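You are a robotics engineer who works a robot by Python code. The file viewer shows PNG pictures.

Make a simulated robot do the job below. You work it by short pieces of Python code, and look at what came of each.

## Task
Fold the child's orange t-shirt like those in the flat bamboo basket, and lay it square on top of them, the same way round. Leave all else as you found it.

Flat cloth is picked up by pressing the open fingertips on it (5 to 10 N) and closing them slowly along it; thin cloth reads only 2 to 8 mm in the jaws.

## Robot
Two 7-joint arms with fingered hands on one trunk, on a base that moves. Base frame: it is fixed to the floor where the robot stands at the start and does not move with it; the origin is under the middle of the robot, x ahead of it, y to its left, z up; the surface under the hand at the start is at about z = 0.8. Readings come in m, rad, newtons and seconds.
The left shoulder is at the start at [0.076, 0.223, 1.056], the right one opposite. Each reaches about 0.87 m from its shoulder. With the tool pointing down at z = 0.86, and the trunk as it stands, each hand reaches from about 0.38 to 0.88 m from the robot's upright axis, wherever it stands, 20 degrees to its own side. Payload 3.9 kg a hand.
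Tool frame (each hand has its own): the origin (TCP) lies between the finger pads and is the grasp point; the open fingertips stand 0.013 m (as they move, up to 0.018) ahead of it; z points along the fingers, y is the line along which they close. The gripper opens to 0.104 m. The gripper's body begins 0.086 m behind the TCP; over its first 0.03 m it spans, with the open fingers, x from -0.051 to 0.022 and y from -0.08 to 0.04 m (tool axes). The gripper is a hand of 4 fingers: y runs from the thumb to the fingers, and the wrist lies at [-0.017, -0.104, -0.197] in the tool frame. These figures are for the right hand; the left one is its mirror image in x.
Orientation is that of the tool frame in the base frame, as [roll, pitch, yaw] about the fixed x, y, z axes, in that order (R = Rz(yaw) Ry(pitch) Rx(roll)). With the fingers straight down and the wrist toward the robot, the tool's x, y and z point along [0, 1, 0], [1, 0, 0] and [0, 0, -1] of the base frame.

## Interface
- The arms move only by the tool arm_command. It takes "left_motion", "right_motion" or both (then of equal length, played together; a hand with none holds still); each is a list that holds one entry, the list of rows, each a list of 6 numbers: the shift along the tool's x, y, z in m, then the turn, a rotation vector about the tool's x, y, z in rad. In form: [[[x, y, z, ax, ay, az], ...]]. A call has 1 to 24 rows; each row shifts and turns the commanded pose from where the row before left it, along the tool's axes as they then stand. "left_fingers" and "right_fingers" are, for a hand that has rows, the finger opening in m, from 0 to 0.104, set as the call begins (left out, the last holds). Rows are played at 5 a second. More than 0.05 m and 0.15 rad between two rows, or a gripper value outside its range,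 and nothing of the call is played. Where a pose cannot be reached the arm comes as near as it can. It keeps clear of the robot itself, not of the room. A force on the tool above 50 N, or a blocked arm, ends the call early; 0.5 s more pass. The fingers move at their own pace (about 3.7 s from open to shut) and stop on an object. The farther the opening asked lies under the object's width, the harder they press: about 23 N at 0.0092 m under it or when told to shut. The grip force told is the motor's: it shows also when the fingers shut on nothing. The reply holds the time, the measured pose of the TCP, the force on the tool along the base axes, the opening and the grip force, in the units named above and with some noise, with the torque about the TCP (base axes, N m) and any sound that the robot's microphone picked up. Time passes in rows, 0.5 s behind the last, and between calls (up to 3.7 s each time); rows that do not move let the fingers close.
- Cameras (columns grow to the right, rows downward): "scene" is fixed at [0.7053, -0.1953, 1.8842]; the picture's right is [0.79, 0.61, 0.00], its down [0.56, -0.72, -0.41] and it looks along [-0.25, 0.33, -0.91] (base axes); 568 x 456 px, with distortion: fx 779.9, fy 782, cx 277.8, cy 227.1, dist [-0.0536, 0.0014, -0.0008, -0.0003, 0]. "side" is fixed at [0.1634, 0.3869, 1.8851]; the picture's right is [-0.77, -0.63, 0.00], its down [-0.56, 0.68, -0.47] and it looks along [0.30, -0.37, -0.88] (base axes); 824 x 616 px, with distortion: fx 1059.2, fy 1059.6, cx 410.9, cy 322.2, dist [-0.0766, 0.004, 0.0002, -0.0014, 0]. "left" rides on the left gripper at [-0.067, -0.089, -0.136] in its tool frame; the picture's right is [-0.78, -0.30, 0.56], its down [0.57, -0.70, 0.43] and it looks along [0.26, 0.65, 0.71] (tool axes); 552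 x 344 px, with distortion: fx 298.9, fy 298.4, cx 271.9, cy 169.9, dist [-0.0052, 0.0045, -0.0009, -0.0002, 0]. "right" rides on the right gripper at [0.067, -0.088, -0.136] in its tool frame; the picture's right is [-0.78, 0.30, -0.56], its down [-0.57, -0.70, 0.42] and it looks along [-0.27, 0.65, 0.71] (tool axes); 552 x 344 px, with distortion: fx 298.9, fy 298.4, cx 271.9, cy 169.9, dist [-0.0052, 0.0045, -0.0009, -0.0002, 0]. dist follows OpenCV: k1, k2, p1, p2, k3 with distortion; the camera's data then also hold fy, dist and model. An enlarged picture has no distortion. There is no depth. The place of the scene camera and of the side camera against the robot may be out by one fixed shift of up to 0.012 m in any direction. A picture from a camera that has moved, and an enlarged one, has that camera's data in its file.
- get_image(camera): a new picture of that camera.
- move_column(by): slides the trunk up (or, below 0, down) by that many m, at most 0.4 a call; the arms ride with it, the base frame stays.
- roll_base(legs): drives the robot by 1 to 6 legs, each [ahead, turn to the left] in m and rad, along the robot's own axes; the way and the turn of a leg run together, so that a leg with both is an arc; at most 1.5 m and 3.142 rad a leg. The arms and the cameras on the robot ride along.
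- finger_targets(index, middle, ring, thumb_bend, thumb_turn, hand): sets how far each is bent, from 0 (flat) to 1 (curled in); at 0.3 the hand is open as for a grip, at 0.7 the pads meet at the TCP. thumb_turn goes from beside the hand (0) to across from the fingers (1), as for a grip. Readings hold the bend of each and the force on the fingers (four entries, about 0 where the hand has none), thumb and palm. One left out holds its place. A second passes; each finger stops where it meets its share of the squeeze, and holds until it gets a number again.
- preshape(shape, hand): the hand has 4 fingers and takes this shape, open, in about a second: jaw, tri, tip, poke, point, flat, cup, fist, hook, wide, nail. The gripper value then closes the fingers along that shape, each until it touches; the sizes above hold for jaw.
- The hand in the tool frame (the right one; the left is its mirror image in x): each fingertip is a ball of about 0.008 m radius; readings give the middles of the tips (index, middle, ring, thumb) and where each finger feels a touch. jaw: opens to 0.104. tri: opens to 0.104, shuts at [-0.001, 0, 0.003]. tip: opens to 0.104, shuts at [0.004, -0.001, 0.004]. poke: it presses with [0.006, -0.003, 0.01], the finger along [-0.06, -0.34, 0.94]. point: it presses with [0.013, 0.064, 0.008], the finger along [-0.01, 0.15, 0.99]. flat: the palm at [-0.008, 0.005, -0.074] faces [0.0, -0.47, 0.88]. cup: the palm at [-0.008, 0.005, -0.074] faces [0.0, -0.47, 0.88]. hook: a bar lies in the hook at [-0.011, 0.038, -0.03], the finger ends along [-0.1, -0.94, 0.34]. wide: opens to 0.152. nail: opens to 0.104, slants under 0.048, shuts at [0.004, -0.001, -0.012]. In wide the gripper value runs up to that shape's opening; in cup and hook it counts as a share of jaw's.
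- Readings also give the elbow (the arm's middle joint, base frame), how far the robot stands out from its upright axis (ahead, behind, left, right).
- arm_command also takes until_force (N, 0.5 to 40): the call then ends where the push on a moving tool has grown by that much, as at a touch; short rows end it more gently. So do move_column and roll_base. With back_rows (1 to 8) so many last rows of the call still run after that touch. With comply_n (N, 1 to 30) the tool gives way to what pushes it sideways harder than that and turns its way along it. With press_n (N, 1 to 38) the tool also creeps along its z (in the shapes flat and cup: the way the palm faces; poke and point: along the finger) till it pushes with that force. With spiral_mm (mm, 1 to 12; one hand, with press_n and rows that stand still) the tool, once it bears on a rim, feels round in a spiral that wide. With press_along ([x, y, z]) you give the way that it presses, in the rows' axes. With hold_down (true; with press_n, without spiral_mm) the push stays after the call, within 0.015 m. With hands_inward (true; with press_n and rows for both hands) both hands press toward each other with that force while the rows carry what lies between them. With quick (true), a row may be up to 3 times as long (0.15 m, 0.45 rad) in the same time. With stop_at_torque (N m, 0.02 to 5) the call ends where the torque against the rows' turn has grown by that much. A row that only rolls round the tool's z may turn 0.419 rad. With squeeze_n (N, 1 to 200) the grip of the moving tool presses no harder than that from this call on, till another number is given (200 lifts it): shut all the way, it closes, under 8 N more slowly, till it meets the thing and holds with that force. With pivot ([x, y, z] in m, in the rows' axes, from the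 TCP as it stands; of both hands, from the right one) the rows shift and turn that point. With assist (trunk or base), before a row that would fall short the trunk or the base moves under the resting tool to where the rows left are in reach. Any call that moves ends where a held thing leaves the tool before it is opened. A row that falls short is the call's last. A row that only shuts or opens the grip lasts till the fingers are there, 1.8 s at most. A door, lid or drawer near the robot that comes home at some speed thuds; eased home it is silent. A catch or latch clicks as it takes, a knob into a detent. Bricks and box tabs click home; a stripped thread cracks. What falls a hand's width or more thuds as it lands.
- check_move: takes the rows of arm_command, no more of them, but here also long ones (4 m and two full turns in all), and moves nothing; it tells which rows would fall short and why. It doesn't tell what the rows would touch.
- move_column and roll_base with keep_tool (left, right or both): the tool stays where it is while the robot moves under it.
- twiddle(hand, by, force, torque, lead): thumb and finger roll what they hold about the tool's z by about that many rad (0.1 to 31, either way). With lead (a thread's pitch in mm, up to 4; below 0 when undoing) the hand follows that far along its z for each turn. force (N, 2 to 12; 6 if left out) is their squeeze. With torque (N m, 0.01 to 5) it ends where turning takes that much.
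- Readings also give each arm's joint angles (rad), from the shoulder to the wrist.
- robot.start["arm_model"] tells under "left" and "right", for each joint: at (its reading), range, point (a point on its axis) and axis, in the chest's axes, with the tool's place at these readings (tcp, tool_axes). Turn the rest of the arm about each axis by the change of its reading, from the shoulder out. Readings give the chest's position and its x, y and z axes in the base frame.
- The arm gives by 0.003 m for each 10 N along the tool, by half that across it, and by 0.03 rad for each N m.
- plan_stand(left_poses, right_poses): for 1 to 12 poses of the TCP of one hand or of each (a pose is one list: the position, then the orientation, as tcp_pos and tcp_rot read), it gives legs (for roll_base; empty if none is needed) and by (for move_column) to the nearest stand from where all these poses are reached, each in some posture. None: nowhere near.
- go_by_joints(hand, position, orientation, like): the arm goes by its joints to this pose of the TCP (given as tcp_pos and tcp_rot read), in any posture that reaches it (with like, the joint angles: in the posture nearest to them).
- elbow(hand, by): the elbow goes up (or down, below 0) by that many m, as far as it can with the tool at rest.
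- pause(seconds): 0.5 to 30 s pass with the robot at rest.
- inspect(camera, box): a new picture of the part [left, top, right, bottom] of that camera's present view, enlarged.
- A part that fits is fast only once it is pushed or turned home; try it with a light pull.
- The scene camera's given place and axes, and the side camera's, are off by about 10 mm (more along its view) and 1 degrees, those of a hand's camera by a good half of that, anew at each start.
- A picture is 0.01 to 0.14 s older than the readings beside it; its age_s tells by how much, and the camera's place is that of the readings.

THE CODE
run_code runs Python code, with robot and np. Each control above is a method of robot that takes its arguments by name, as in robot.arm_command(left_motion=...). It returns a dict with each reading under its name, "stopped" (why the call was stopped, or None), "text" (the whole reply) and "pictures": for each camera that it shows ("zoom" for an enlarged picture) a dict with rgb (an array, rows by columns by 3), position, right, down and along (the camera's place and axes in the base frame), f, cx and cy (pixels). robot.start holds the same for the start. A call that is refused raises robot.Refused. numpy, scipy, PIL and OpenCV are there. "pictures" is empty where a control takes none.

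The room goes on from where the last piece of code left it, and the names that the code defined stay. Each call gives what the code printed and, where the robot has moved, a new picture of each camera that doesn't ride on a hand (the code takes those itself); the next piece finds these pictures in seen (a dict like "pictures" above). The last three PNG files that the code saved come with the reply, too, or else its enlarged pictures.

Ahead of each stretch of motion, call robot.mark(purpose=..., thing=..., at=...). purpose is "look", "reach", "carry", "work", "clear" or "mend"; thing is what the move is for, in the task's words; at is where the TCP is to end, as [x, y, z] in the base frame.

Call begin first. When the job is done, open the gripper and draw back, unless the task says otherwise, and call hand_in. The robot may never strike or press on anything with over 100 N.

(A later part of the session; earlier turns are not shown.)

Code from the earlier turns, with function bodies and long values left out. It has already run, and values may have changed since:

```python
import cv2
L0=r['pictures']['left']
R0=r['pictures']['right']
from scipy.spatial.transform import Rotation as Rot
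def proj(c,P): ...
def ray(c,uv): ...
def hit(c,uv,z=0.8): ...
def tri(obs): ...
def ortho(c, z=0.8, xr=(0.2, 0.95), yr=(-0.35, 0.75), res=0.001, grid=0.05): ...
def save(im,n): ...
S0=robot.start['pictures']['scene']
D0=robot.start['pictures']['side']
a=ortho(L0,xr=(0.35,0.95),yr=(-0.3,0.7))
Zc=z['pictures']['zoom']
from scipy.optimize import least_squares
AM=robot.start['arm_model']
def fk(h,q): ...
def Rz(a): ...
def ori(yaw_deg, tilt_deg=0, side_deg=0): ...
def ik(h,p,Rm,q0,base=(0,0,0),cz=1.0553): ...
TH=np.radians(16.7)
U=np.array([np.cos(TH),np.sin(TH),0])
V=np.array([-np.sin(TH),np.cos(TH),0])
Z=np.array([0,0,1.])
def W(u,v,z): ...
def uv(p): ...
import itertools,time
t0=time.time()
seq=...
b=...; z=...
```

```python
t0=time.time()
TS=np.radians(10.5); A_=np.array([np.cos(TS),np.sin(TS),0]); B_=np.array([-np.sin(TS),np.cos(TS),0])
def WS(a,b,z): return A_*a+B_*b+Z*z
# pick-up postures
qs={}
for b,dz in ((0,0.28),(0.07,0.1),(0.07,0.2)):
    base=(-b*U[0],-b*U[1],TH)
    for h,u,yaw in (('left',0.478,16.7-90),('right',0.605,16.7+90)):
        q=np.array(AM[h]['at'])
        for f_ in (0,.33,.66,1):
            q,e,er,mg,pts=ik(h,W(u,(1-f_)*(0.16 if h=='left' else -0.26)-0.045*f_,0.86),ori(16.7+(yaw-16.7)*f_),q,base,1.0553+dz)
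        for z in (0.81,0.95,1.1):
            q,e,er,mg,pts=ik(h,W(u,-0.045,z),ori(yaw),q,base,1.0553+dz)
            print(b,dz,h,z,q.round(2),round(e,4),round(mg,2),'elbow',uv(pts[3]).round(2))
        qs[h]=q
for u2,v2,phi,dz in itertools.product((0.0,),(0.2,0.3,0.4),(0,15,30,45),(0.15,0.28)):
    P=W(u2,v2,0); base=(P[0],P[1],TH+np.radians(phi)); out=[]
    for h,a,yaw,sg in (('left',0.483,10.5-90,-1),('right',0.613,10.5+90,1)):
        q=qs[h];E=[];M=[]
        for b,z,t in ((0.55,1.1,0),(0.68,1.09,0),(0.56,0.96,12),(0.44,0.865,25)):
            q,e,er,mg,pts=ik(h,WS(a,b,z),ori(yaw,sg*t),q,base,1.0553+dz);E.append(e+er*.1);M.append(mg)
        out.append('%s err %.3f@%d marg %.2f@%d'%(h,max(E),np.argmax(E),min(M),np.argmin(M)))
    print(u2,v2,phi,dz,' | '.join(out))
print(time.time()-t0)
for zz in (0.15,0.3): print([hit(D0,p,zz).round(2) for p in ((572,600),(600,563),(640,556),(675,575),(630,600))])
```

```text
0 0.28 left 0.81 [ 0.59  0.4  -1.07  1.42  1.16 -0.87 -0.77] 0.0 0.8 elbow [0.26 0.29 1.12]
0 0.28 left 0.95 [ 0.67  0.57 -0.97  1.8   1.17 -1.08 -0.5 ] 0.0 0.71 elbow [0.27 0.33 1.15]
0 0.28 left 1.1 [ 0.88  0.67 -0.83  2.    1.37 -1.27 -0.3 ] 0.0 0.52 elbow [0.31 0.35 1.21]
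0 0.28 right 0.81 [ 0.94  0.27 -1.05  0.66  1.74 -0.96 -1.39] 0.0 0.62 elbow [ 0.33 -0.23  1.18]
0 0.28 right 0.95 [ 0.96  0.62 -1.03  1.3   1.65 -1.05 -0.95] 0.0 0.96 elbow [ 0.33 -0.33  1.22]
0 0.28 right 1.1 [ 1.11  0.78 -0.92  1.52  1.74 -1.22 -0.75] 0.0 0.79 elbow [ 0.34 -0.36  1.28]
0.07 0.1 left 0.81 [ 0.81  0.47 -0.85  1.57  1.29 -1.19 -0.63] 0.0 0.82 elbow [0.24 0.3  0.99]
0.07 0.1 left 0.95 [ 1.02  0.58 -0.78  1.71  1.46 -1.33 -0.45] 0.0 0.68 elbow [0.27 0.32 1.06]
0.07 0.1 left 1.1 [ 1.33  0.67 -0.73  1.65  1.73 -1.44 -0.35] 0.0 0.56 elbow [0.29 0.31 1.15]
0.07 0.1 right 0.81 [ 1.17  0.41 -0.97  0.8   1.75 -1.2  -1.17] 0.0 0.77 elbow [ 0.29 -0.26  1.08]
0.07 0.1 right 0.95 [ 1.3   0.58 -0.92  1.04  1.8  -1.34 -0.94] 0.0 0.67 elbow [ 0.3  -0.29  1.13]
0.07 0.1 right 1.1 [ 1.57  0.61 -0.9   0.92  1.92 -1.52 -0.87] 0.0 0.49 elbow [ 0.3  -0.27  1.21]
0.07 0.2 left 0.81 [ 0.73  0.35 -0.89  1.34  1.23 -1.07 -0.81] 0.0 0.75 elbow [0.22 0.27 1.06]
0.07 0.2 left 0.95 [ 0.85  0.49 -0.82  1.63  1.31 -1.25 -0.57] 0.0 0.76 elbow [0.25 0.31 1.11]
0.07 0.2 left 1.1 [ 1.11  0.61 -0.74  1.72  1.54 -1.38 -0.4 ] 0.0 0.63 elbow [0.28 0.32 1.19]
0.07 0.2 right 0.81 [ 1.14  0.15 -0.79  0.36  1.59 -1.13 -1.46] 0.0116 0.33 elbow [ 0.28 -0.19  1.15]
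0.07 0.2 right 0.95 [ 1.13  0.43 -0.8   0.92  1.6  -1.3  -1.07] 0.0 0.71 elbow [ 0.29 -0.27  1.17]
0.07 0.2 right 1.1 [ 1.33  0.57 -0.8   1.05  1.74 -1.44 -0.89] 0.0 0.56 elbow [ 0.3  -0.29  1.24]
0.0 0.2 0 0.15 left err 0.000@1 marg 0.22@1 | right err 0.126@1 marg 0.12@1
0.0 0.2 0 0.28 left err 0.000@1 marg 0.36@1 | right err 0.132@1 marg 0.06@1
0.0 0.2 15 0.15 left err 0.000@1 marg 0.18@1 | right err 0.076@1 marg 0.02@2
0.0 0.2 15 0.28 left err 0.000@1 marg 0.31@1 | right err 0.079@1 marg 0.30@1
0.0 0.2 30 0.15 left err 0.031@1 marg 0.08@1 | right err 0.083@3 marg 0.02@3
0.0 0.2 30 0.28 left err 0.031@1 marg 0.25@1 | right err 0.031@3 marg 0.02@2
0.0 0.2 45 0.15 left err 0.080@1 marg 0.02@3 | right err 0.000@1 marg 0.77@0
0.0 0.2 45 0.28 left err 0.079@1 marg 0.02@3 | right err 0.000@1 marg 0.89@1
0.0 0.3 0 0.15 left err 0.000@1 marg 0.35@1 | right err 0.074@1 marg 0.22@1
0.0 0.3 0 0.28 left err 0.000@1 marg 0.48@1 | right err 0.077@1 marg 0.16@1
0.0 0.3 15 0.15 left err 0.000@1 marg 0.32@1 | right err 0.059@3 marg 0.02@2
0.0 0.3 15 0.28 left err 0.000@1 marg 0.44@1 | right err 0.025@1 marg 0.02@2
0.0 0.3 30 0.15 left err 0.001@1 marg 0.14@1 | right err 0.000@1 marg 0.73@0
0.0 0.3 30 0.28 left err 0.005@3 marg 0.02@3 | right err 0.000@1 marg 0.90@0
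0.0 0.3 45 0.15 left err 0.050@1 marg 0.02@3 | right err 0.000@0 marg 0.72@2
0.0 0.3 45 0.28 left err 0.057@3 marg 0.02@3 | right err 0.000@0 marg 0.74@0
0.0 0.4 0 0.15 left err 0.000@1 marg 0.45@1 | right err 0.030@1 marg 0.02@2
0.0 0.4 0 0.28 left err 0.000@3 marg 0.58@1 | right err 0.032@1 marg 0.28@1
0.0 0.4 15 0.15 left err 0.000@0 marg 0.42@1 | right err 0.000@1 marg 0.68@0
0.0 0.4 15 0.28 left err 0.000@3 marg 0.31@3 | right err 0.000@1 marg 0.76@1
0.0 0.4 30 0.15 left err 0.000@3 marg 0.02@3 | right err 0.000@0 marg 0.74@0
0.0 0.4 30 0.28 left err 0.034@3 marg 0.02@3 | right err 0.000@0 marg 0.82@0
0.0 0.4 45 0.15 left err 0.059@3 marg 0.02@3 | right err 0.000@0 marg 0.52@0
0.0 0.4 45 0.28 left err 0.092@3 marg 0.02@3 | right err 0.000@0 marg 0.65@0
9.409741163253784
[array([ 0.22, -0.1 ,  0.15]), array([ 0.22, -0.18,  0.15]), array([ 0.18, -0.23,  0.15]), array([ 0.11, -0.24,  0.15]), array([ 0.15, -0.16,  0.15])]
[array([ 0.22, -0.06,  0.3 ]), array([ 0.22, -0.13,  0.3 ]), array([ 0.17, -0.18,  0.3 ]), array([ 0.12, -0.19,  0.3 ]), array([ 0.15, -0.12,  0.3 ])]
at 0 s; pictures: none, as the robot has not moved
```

```python
state={'r':robot.start}
def pose(h,r=None):
    r=r or state['r']; return np.array(r[h+'_tcp_pos'],float),Rot.from_euler('xyz',r[h+'_tcp_rot']).as_matrix()
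def show(r,tips=False):
    state['r']=r
    print('t',r['time'],'stopped',r['stopped'],'base',r['robot x, y, heading'],'chest',r['chest position'])
    for h in ('left','right'):
        p,Rm=pose(h,r)
        print(' ',h,'uvz',uv(p),'rot',np.round(r[h+'_tcp_rot'],3),'F',r[h+'_ft_force'],'w',r[h+'_grip_width'],'g',r[h+'_grasp_force'],'ff',r[h+'_finger forces'],'elbow',uv(np.array(r[h+'_elbow'])).round(2))
        if tips: print('    tips',r[h+'_fingertips'],'q',r[h+'_joint angles'])
def to_rows(p,Rm,path):
    rows=[]
    for p2,R2 in path:
        rows.append([float(x) for x in np.r_[Rm.T@(p2-p),Rot.from_matrix(Rm.T@R2).as_rotvec()]]); p,Rm=p2,R2
    return rows
def slerp(R1,R2,s): return R1@Rot.from_rotvec(s*Rot.from_matrix(R1.T@R2).as_rotvec()).as_matrix()
def ease(n,k=0.5):
    t=np.arange(1,n+1)/n; return (1-k)*t+k*(0.5-0.5*np.cos(np.pi*t))
def bez(pts,s):
    pts=[np.array(p,float) for p in pts]
    while len(pts)>1: pts=[a*(1-s)+b*s for a,b in zip(pts[:-1],pts[1:])]
    return pts[0]
def curve(h,pts,R2,n,k=0.5,start=None):
    p,Rm=start or pose(h)
    return [(bez([p]+list(pts),s),slerp(Rm,R2,s)) for s in ease(n,k)]
def go(L=None,R=None,check=False,tips=False,**kw):
    a={}
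    if L is not None: a['left_motion']=[to_rows(*pose('left'),L)]
    if R is not None: a['right_motion']=[to_rows(*pose('right'),R)]
    if check:
        r=robot.check_move(**a); print(r['text']); return r
    r=robot.arm_command(**a,**kw); show(r,tips); return r
robot.mark(purpose='reach',thing="child's orange t-shirt",at=[float(x) for x in W(0.64,0.16,0.85)])
r=robot.roll_base(legs=[[-0.07,float(TH)]],keep_tool='both'); show(r)
r=robot.move_column(by=0.1,keep_tool='both'); show(r,True)
print(r['text'])
```

```text
t 3.4 stopped None base [-0.071, -0.0106, 0.289] chest [-0.0675, -0.0096, 1.0559]
  left uvz [0.5975 0.1791 0.947 ] rot [-3.128 -0.003  1.576] F [-0.1, 0.1, 0.0] w 0.1037 g 0.1 ff [0.0, 0.0, 0.1, 0.1, 0.0, 0.1] elbow [0.25 0.38 0.96]
  right uvz [ 0.5481 -0.2478  1.0051] rot [3.142 0.002 1.557] F [0.2, -0.1, 0.0] w 0.1037 g 0.0 ff [0.0, 0.0, 0.1, 0.0, 0.0, 0.0] elbow [ 0.18 -0.45  1.12]
t 5.4 stopped None base [-0.071, -0.0106, 0.287] chest [-0.0673, -0.0096, 1.1556]
  left uvz [0.5971 0.179  0.9466] rot [-3.13  -0.003  1.576] F [-0.2, 0.1, 0.1] w 0.1037 g 0.3 ff [0.0, 0.1, 0.0, 0.0, 0.1, 0.0] elbow [0.22 0.39 1.02]
    tips [[-0.0112, 0.0591, 0.0038], [0.0105, 0.0596, 0.003], [0.0355, 0.0603, 0.0002], [0.0001, -0.0599, 0.0016]] q [0.747, 0.726, -0.529, 1.733, 0.757, -1.374, 0.466]
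  right uvz [ 0.5479 -0.2482  1.0049] rot [3.142 0.005 1.559] F [-0.2, -0.1, -0.1] w 0.1037 g 0.0 ff [0.0, 0.0, 0.0, 0.0, 0.0, 0.0] elbow [ 0.17 -0.46  1.19]
    tips [[0.0126, 0.0592, 0.0029], [-0.0111, 0.0599, 0.0045], [-0.0351, 0.0603, 0.0001], [-0.0001, -0.0597, 0.0013]] q [1.175, 1.388, -1.136, 2.049, 1.0, -1.299, 1.337]
time: 5.4
left_tcp_pos: [0.5205, 0.343, 0.9466]
left_tcp_rot: [-3.13, -0.003, 1.576]
left_ft_force: [-0.2, 0.1, 0.1]
left_wrist_torque: [-0.01, -0.02, 0.01]
left_grip_width: 0.1037
left_grasp_force: 0.3
left_shape: jaw
left_bend: [0.3, 0.3, 0.3, 0.3, 0.98]
left_finger forces: [0.0, 0.1, 0.0, 0.0, 0.1, 0.0]
left_fingertips: [[-0.0112, 0.0591, 0.0038], [0.0105, 0.0596, 0.003], [0.0355, 0.0603, 0.0002], [0.0001, -0.0599, 0.0016]]
left_joint angles: [0.747, 0.726, -0.529, 1.733, 0.757, -1.374, 0.466]
left_elbow: [0.0989, 0.432, 1.02]
right_tcp_pos: [0.5961, -0.0803, 1.0049]
right_tcp_rot: [3.142, 0.005, 1.559]
right_ft_force: [-0.2, -0.1, -0.1]
right_wrist_torque: [0.02, -0.03, 0.0]
right_grip_width: 0.1037
right_grasp_force: 0.0
right_shape: jaw
right_bend: [0.3, 0.3, 0.3, 0.3, 0.98]
right_finger forces: [0.0, 0.0, 0.0, 0.0, 0.0, 0.0]
right_fingertips: [[0.0126, 0.0592, 0.0029], [-0.0111, 0.0599, 0.0045], [-0.0351, 0.0603, 0.0001], [-0.0001, -0.0597, 0.0013]]
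right_joint angles: [1.175, 1.388, -1.136, 2.049, 1.0, -1.299, 1.337]
right_elbow: [0.296, -0.3881, 1.1919]
trunk travel left (down, up): [-0.609, 0.331]
robot x, y, heading: [-0.071, -0.0106, 0.287]
stands out: [0.75, 0.24, 0.46, 0.54]
chest position: [-0.0673, -0.0096, 1.1556]
chest axes: [[0.9581, 0.2864, -0.0001], [-0.2864, 0.9581, 0.0], [0.0001, 0.0, 1.0]]
at 5 s; pictures: scene, side
```

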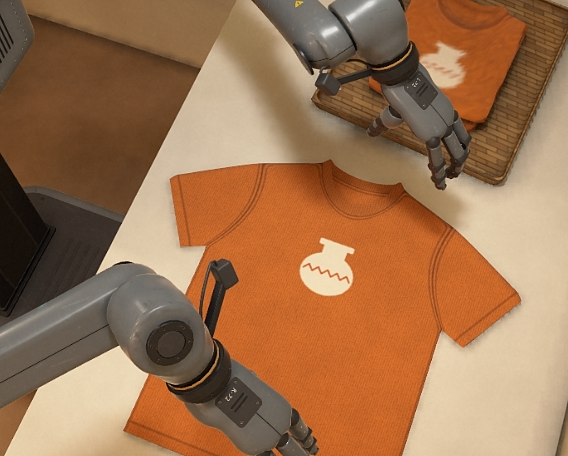

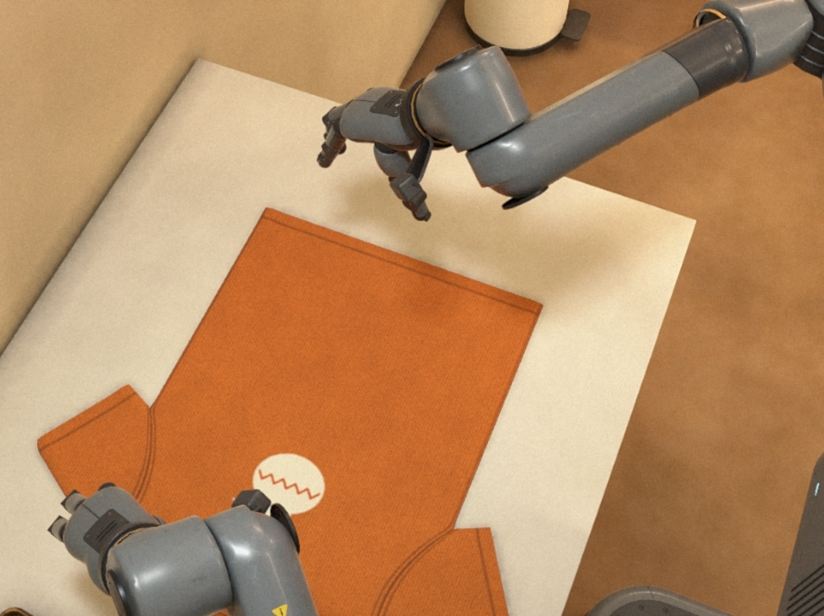

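```python
YAW=16.7
robot.mark(purpose='reach',thing="child's orange t-shirt (far fold line)",at=[float(x) for x in W(0.642,0.158,0.85)])
Lp=curve('left',[W(0.642,0.16,0.92),W(0.642,0.16,0.85)],ori(YAW),9)
Rp=curve('right',[W(0.642,-0.265,0.95),W(0.642,-0.265,0.85)],ori(YAW),9)
r=go(Lp,Rp,left_fingers=0.05,right_fingers=0.05,tips=True)
def cams():
    return {c:robot.get_image(camera=c)['pictures'][c] for c in ('left','right','scene','side')}
def orthoT(c,z=0.8,ur=(0.2,0.9),vr=(-0.4,0.35),res=0.001,grid=0.05,th=None):
    th=TH if th is None else th
    Rm=Rz(-th); c2=dict(c)
    for k in ('position','right','down','along'): c2[k]=Rm@c[k]
    return ortho(c2,z,ur,vr,res,grid)
C1=cams()
save(np.hstack([cv2.resize(C1[c]['rgb'],None,fx=1.5,fy=1.5,interpolation=cv2.INTER_CUBIC) for c in ('left','right')]),'h.png')
a=orthoT(C1['left'],ur=(0.5,0.85),vr=(-0.05,0.3),res=0.0005); b=orthoT(C1['right'],ur=(0.5,0.85),vr=(-0.4,-0.05),res=0.0005)
save(np.hstack([a,b]),'o.png')
a=orthoT(S0);b=orthoT(D0); save(np.hstack([a,b]),'o2.png')
```

```text
t 7.7 stopped None base [-0.071, -0.0106, 0.287] chest [-0.0676, -0.0097, 1.1568]
  left uvz [0.642  0.1599 0.8507] rot [-3.14  -0.003  1.864] F [-0.3, 0.2, 0.2] w 0.0498 g 0.1 ff [0.0, 0.1, 0.0, 0.0, 0.1, 0.0] elbow [0.23 0.33 0.99]
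    tips [[-0.0089, 0.0313, 0.0038], [0.0105, 0.0327, 0.0037], [0.0323, 0.0339, 0.0002], [-0.0009, -0.0336, 0.0028]] q [0.761, 0.536, -0.684, 1.424, 0.45, -1.223, 0.756]
  right uvz [ 0.6422 -0.2641  0.8503] rot [ 3.136 -0.005  1.862] F [0.1, -0.1, -0.1] w 0.0505 g 0.0 ff [0.1, 0.1, 0.0, 0.0, 0.0, 0.0] elbow [ 0.22 -0.42  1.12]
    tips [[0.0101, 0.0332, 0.0033], [-0.0111, 0.033, 0.0038], [-0.0322, 0.0331, 0.0012], [-0.0002, -0.0332, 0.0027]] q [1.04, 1.077, -1.267, 1.506, 0.922, -0.803, 0.92]
at 8 s; pictures: scene, side, h.png, o.png, o2.png
```

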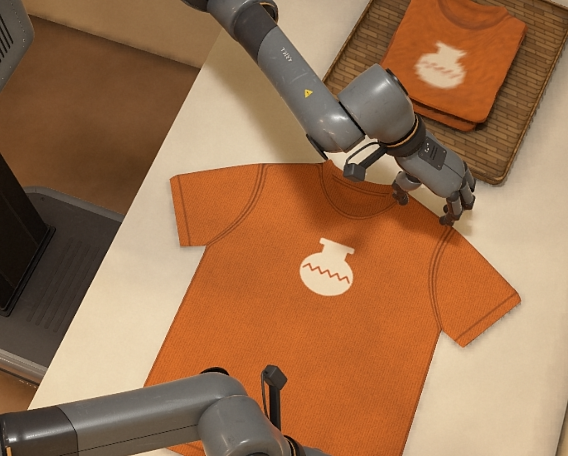

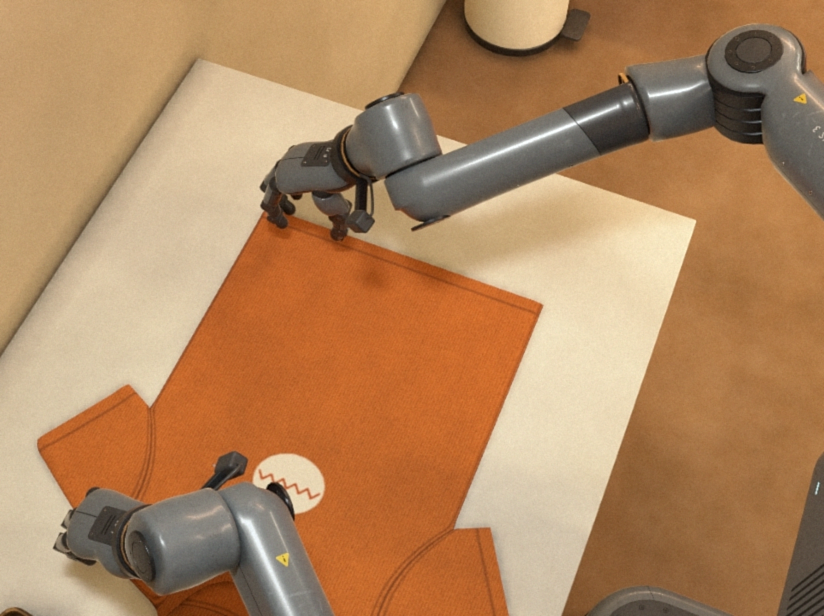

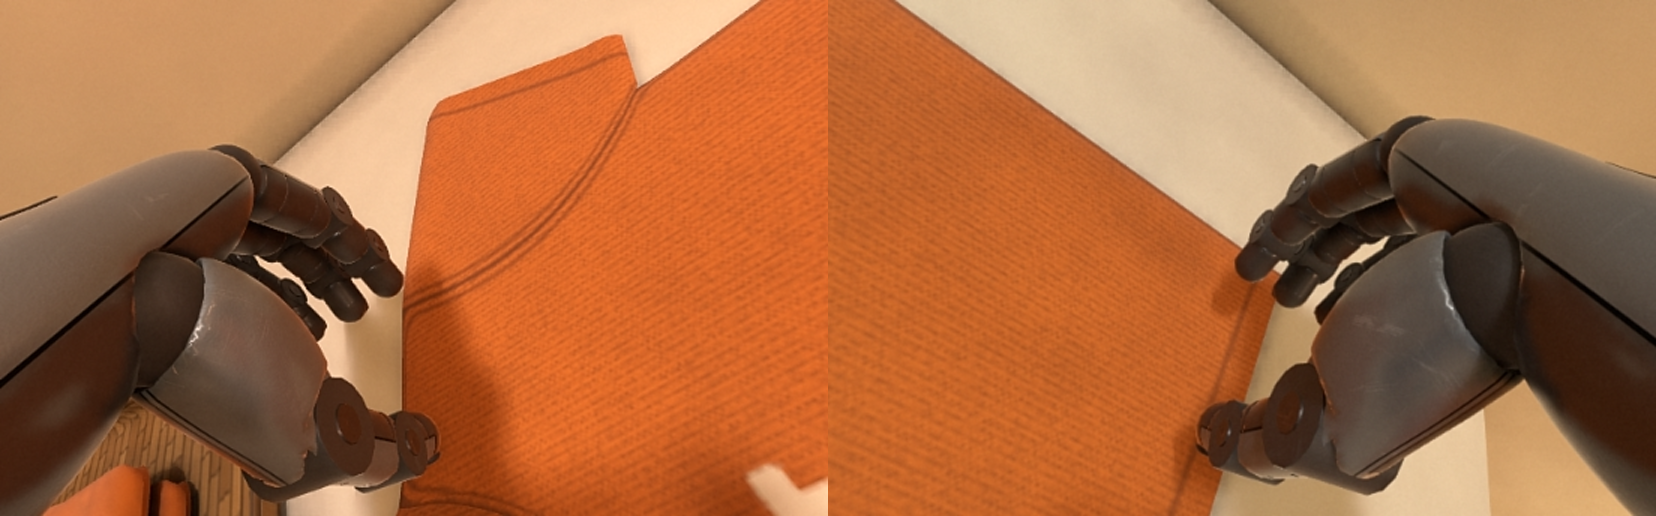

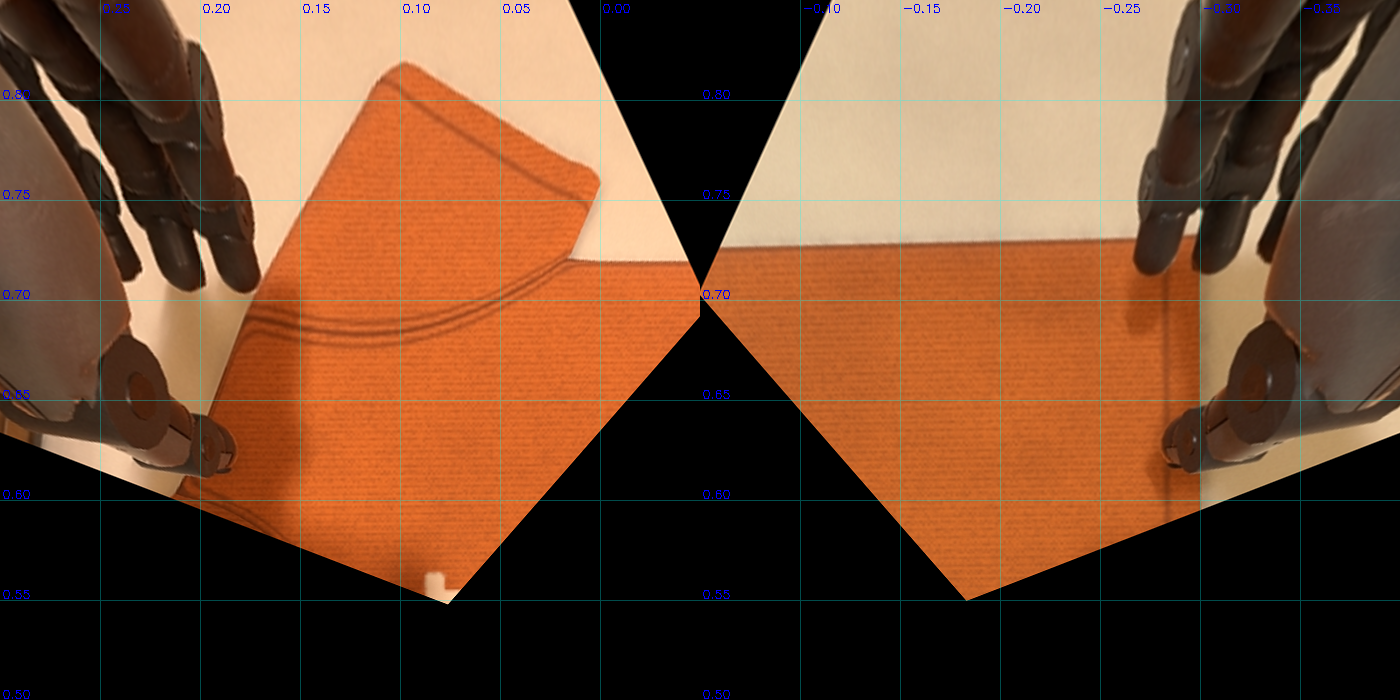

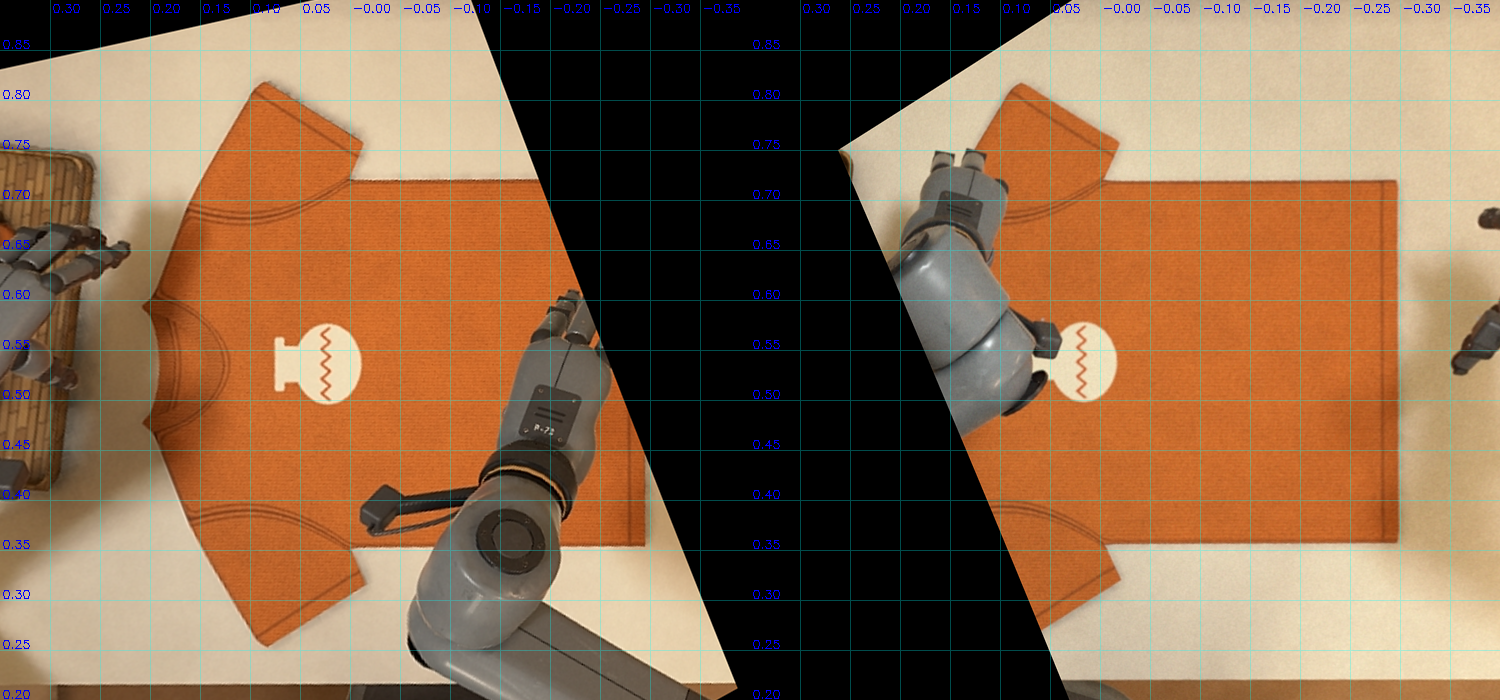

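```python
def tips_world(h,r=None):
    r=r or state['r']; p,Rm=pose(h,r); return np.array(r[h+'_fingertips'])@Rm.T+p
def overlay(c,P,scale=1,rad=0.008):
    im=cv2.resize(c['rgb'],None,fx=scale,fy=scale,interpolation=cv2.INTER_CUBIC)
    for p in P:
        q=(proj(c,p)+0.5)*scale-0.5; d=(p-c['position'])@c['along']
        cv2.circle(im,(int(round(q[0])),int(round(q[1]))),int(rad/d*c['f']*scale),(0,255,0),1)
    return im
a=overlay(C1['left'],tips_world('left'),3)[350:1000,450:1050]; b=overlay(C1['right'],tips_world('right'),3)[350:1000,600:1200]
save(np.hstack([a,b]),'h.png')
z1=robot.inspect(camera='scene',box=[385,160,485,240])['pictures']['zoom']
z2=robot.inspect(camera='side',box=[240,160,380,265])['pictures']['zoom']
a=overlay(z1,tips_world('left')); b=overlay(z2,tips_world('right'))
b=cv2.resize(b,(int(b.shape[1]*a.shape[0]/b.shape[0]),a.shape[0]))
save(np.hstack([a,b]),'z.png')
Zs=robot.inspect(camera='scene',box=[330,0,568,190])['pictures']['zoom']
save(orthoT(Zs,z=0.835,ur=(0.38,0.74),vr=(0.3,0.76),res=0.0005,th=TS),'o4.png')
```

```text
at 8 s; pictures: h.png, z.png, o4.png
```

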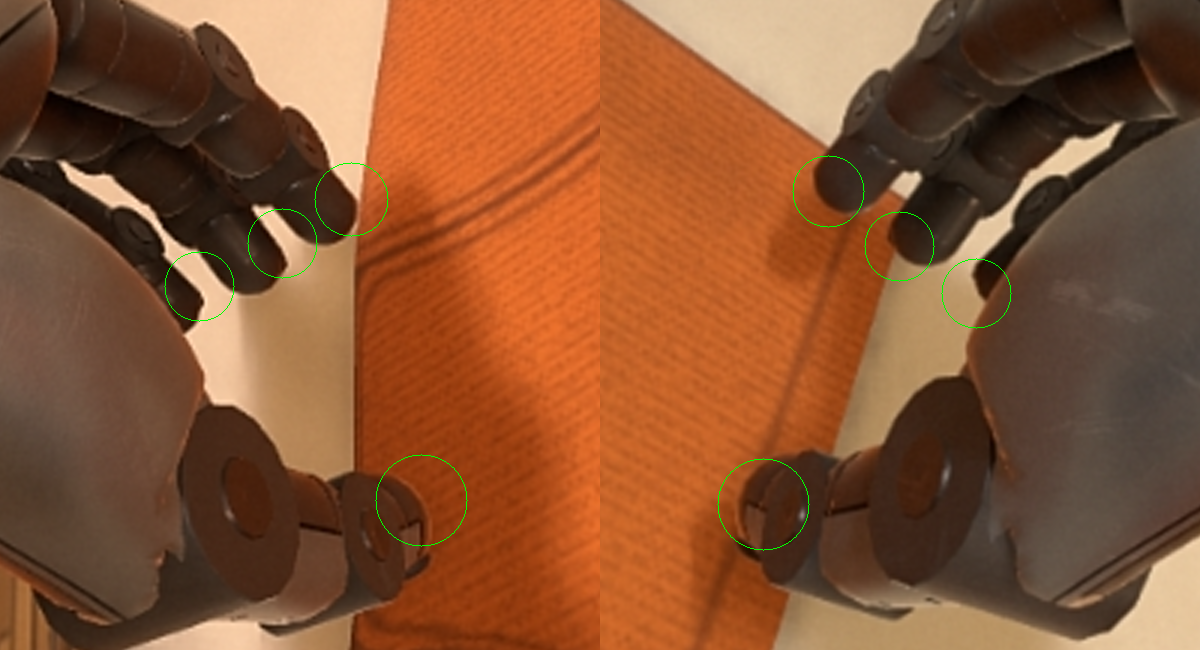

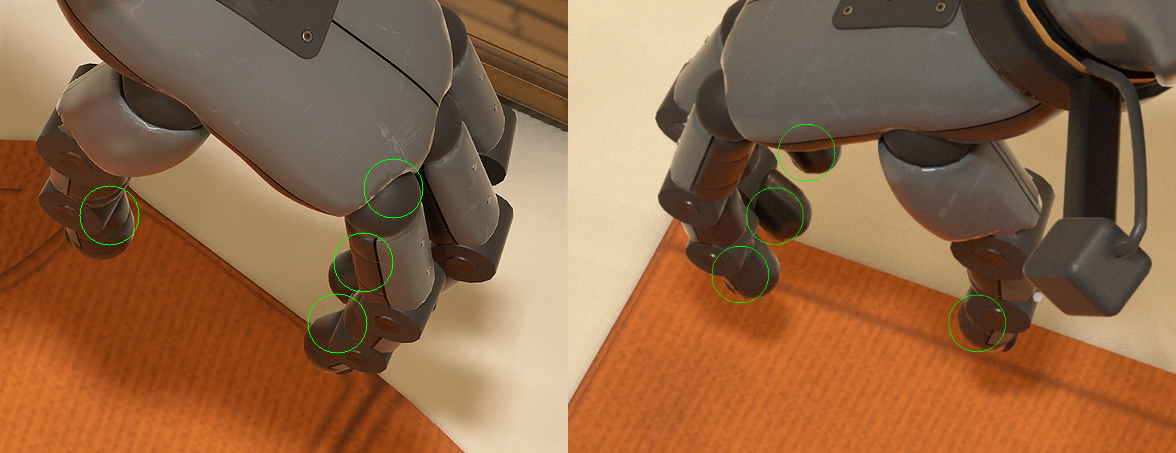

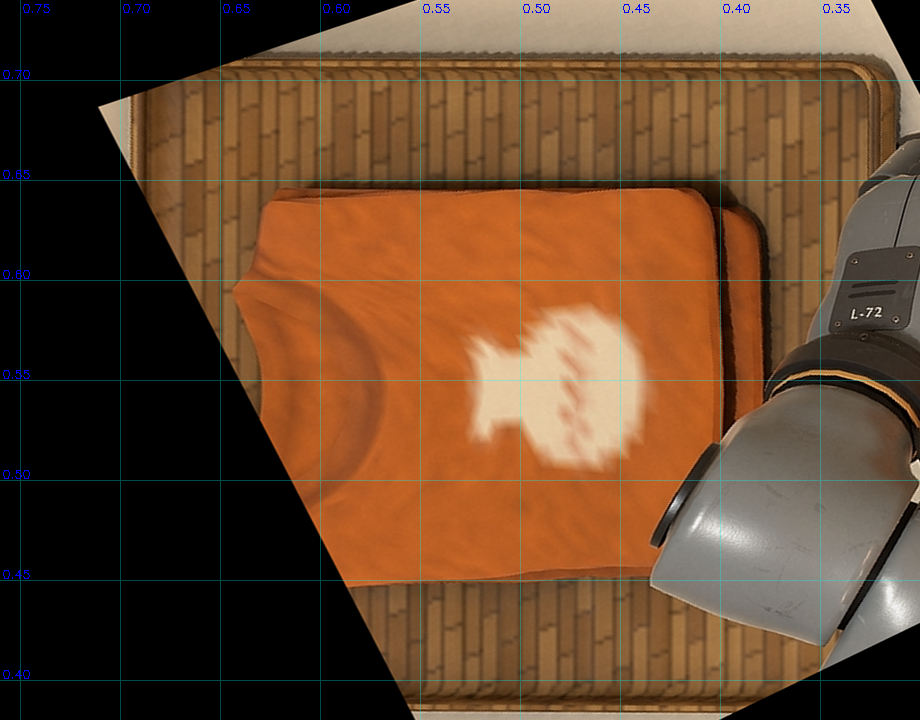

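```python
robot.mark(purpose='reach',thing="child's orange t-shirt (far fold line)",at=[float(x) for x in W(0.639,0.155,0.813)])
Lp=curve('left',[W(0.639,0.155,0.826)],ori(YAW),3)
Rp=curve('right',[W(0.642,-0.268,0.826)],ori(YAW),3)
r=go(Lp,Rp)
still=lambda n:[[[0.]*6 for _ in range(n)]]
r=robot.arm_command(left_motion=still(8),right_motion=still(8),press_n=7); show(r,True)
print(r['text'][:400])
```

```text
t 8.7 stopped None base [-0.071, -0.0106, 0.287] chest [-0.0675, -0.0098, 1.1567]
  left uvz [0.6389 0.1549 0.8254] rot [-3.141  0.003  1.864] F [-0.5, 0.4, -1.0] w 0.0498 g 0.1 ff [0.1, 0.0, 0.0, 0.0, 0.0, 0.0] elbow [0.22 0.33 0.98]
  right uvz [ 0.6419 -0.2681  0.826 ] rot [-3.138 -0.002  1.862] F [0.0, -0.2, 0.0] w 0.0505 g 0.0 ff [0.0, 0.1, 0.0, 0.0, 0.0, 0.0] elbow [ 0.22 -0.41  1.11]
t 10.8 stopped None base [-0.071, -0.0106, 0.287] chest [-0.0689, -0.01, 1.1568]
  left uvz [0.6384 0.1544 0.8099] rot [3.138 0.005 1.862] F [0.3, 1.0, 6.4] w 0.0498 g 0.0 ff [0.1, 0.0, 0.0, 0.0, 0.0, 0.0] elbow [0.22 0.33 0.98]
    tips [[-0.0106, 0.0327, 0.0043], [0.0105, 0.0327, 0.0037], [0.0323, 0.0339, 0.0002], [-0.0009, -0.0336, 0.0028]] q [0.717, 0.499, -0.714, 1.365, 0.4, -1.134, 0.775]
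  right uvz [ 0.6414 -0.268   0.8121] rot [3.138 0.    1.864] F [0.8, -0.7, 5.5] w 0.05 g 0.0 ff [0.1, 0.1, 0.0, 0.0, 0.0, 0.0] elbow [ 0.22 -0.41  1.1 ]
    tips [[0.0101, 0.0332, 0.0033], [-0.0111, 0.033, 0.0038], [-0.0322, 0.0331, 0.0012], [-0.0002, -0.0332, 0.0027]] q [0.99, 1.021, -1.279, 1.429, 0.869, -0.744, 0.925]
time: 10.8
left_tcp_pos: [0.5671, 0.3313, 0.8099]
left_tcp_rot: [3.138, 0.005, 1.862]
left_ft_force: [0.3, 1.0, 6.4]
left_mean force: [0.11, 0.4, 2.12]
left_wrist_torque: [-0.05, 0.07, -0.03]
left_grip_width: 0.0498
left_grasp_force: 0.0
left_shape: jaw
left_bend: [0.51, 0.51, 0.5, 0.51, 1.0]
left_finger forces: [0.1, 0.0, 0.0, 0.0, 0.0, 0.0]
left_fingertips: [[-0.0106, 0.0327, 0.0043], [0.0105, 0
at 11 s; pictures: scene, side
```

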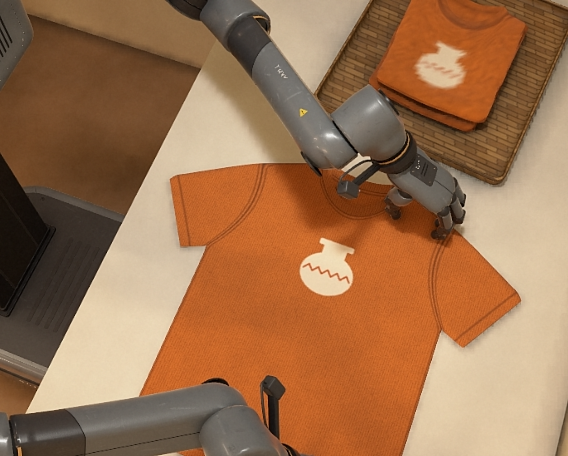

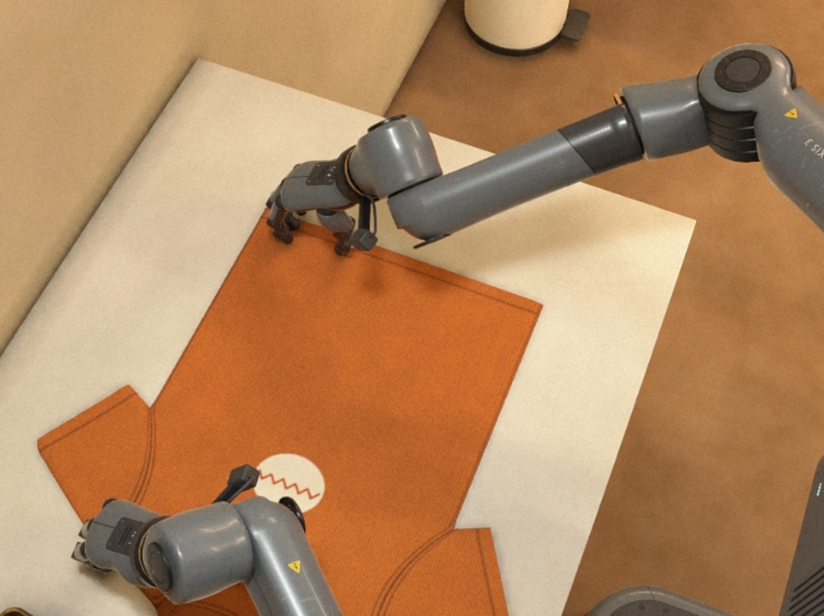

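```python
robot.mark(purpose='work',thing="child's orange t-shirt (pinch far fold line)",at=[float(x) for x in W(0.639,0.155,0.811)])
r=robot.arm_command(left_motion=still(11),right_motion=still(11),press_n=7,left_fingers=0.0,right_fingers=0.0); show(r,True)
def look(name='h.png',s=1.5):
    C=cams()
    save(np.hstack([cv2.resize(C[c]['rgb'],None,fx=s,fy=s,interpolation=cv2.INTER_CUBIC) for c in ('left','right')]),name)
    return C
C2=look()
```

```text
t 15.3 stopped None base [-0.071, -0.0106, 0.287] chest [-0.0696, -0.0101, 1.1568]
  left uvz [0.6382 0.1537 0.8098] rot [3.138 0.007 1.862] F [-0.4, -0.9, 6.8] w 0.0 g 22.3 ff [0.0, 0.0, 0.0, 0.0, 0.0, 0.0] elbow [0.22 0.33 0.98]
    tips [[-0.007, 0.0022, 0.0041], [0.0109, 0.0039, 0.0046], [0.0287, 0.0006, 0.0008], [0.0007, -0.0127, 0.0039]] q [0.717, 0.497, -0.712, 1.363, 0.4, -1.133, 0.775]
  right uvz [ 0.6415 -0.2675  0.8125] rot [ 3.14  -0.001  1.864] F [-0.2, 0.6, 6.9] w 0.0 g 22.6 ff [0.0, 0.0, 0.0, 0.0, 0.0, 0.0] elbow [ 0.22 -0.41  1.1 ]
    tips [[0.0068, 0.0019, 0.0039], [-0.0105, 0.0038, 0.0039], [-0.0288, -0.0003, 0.0004], [-0.0015, -0.0123, 0.0039]] q [0.99, 1.018, -1.279, 1.426, 0.873, -0.745, 0.923]
at 17 s; pictures: scene, side, h.png
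```

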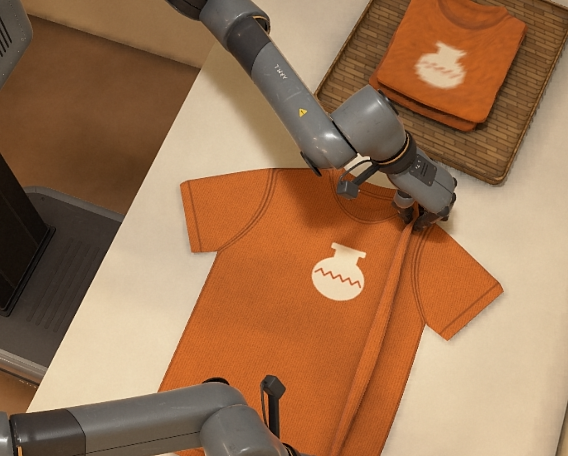

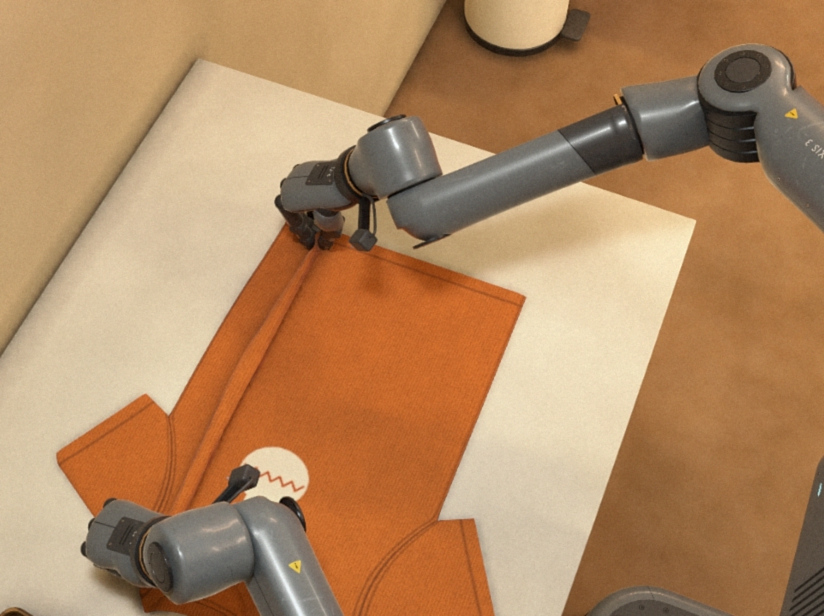

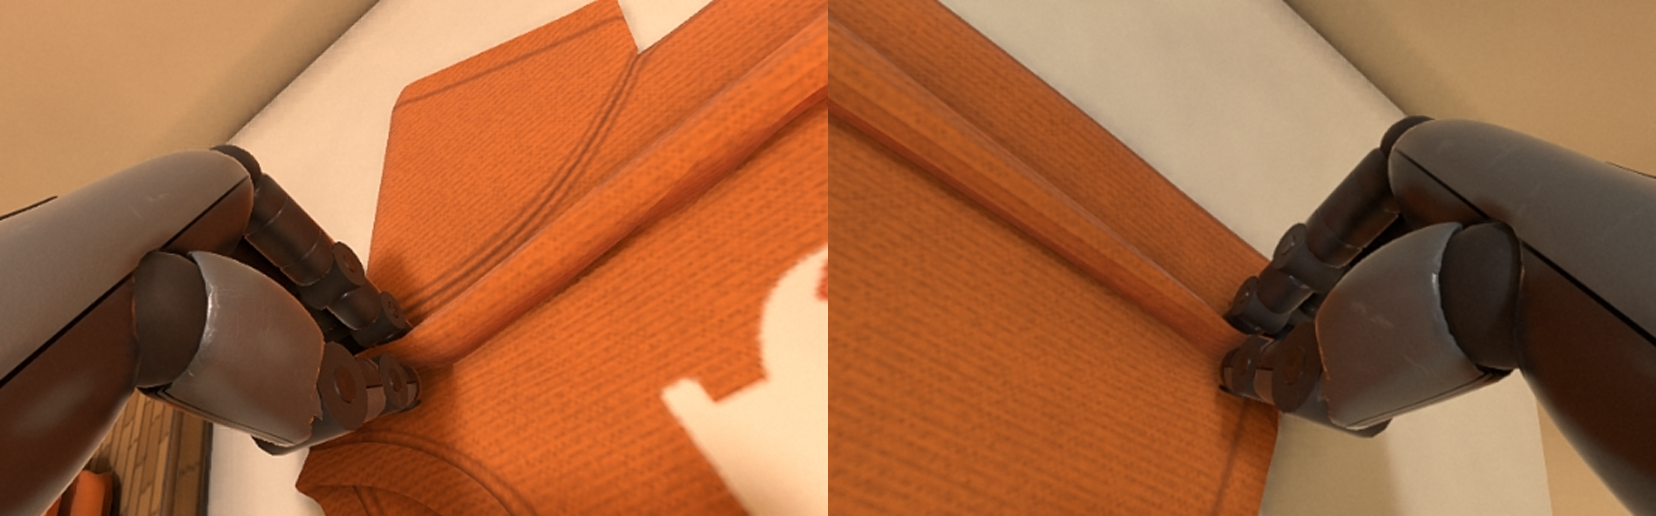

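```python
robot.mark(purpose='work',thing="child's orange t-shirt (lift far fold line)",at=[float(x) for x in W(0.49,0.155,0.995)])
Lp=curve('left',[W(0.62,0.155,0.87),W(0.49,0.155,0.995)],ori(YAW),14)
Rp=curve('right',[W(0.623,-0.268,0.872),W(0.493,-0.268,0.997)],ori(YAW),14)
r=go(Lp,Rp,tips=True)
C3=look()
```

```text
t 20.1 stopped None base [-0.071, -0.0106, 0.287] chest [-0.0677, -0.0098, 1.1549]
  left uvz [0.491  0.1552 0.9906] rot [3.141 0.    1.866] F [-0.1, -0.8, -0.4] w 0.0 g 22.6 ff [0.1, 0.0, 0.0, 0.0, 0.0, 0.1] elbow [0.19 0.39 0.99]
    tips [[-0.007, 0.0022, 0.0041], [0.0109, 0.0039, 0.0046], [0.0287, 0.0006, 0.0008], [0.0007, -0.0127, 0.0039]] q [0.613, 0.691, -0.482, 2.176, 0.531, -1.77, 0.888]
  right uvz [ 0.4941 -0.2676  0.9929] rot [-3.135 -0.004  1.861] F [-0.3, 0.6, -0.3] w 0.0 g 23.0 ff [0.0, 0.1, 0.1, 0.0, 0.0, 0.1] elbow [ 0.1  -0.48  1.22]
    tips [[0.0068, 0.0019, 0.0039], [-0.011, 0.0038, 0.0054], [-0.0288, -0.0003, 0.0004], [-0.0012, -0.0112, 0.0043]] q [1.035, 1.658, -1.072, 2.241, 1.115, -1.005, 1.052]
at 21 s; pictures: scene, side, h.png
```

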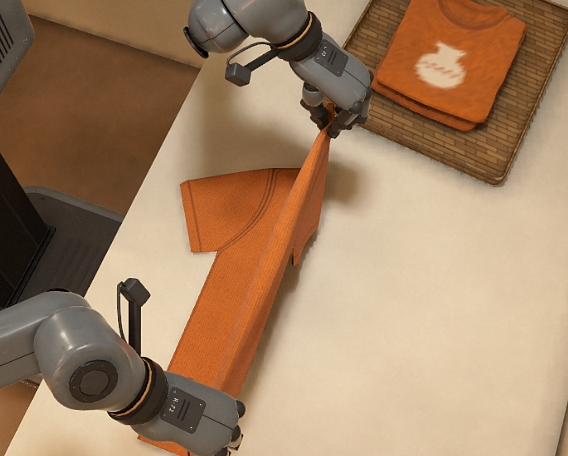

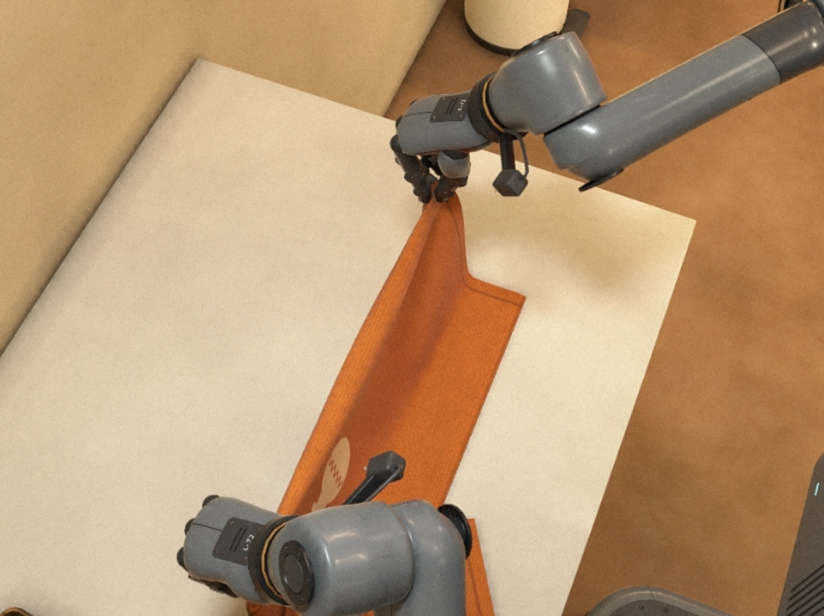

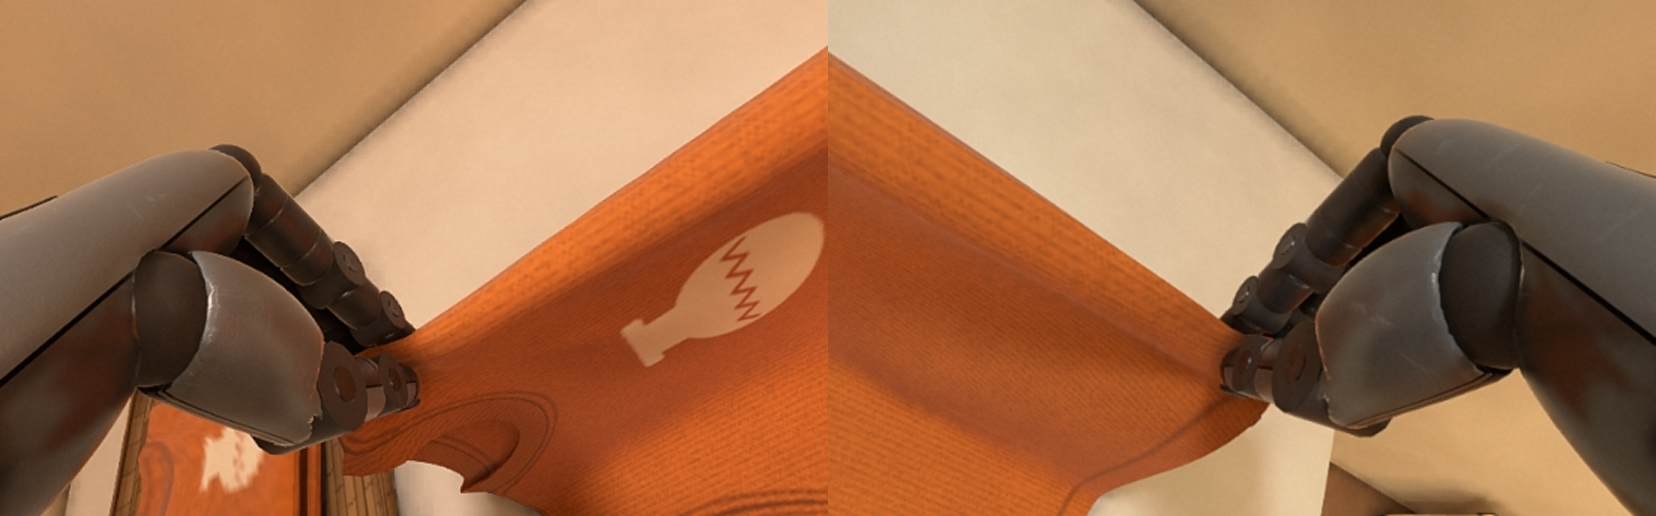

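```python
def zoom(cam,box,name=None,s=2):
    z=robot.inspect(camera=cam,box=box)['pictures']['zoom']
    if name: save(cv2.resize(z['rgb'],None,fx=s,fy=s,interpolation=cv2.INTER_CUBIC),name)
    return z
z1=zoom('scene',[200,110,400,300],'z1.png')
z2=zoom('scene',[150,260,350,456],'z2.png')
for u_,v_,z_ in ((0.49,0.085,0.8),(0.5,0.085,0.82),(0.51,0.085,0.82),(0.5,-0.012,0.88),(0.5,-0.1,0.92)):
    print((u_,v_,z_),(proj(z1,W(u_,v_,z_))*2).round())
```

```text
(0.49, 0.085, 0.8) [620. 560.]
(0.5, 0.085, 0.82) [653. 544.]
(0.51, 0.085, 0.82) [682. 555.]
(0.5, -0.012, 0.88) [548. 742.]
(0.5, -0.1, 0.92) [437. 971.]
at 21 s; pictures: z1.png, z2.png
```

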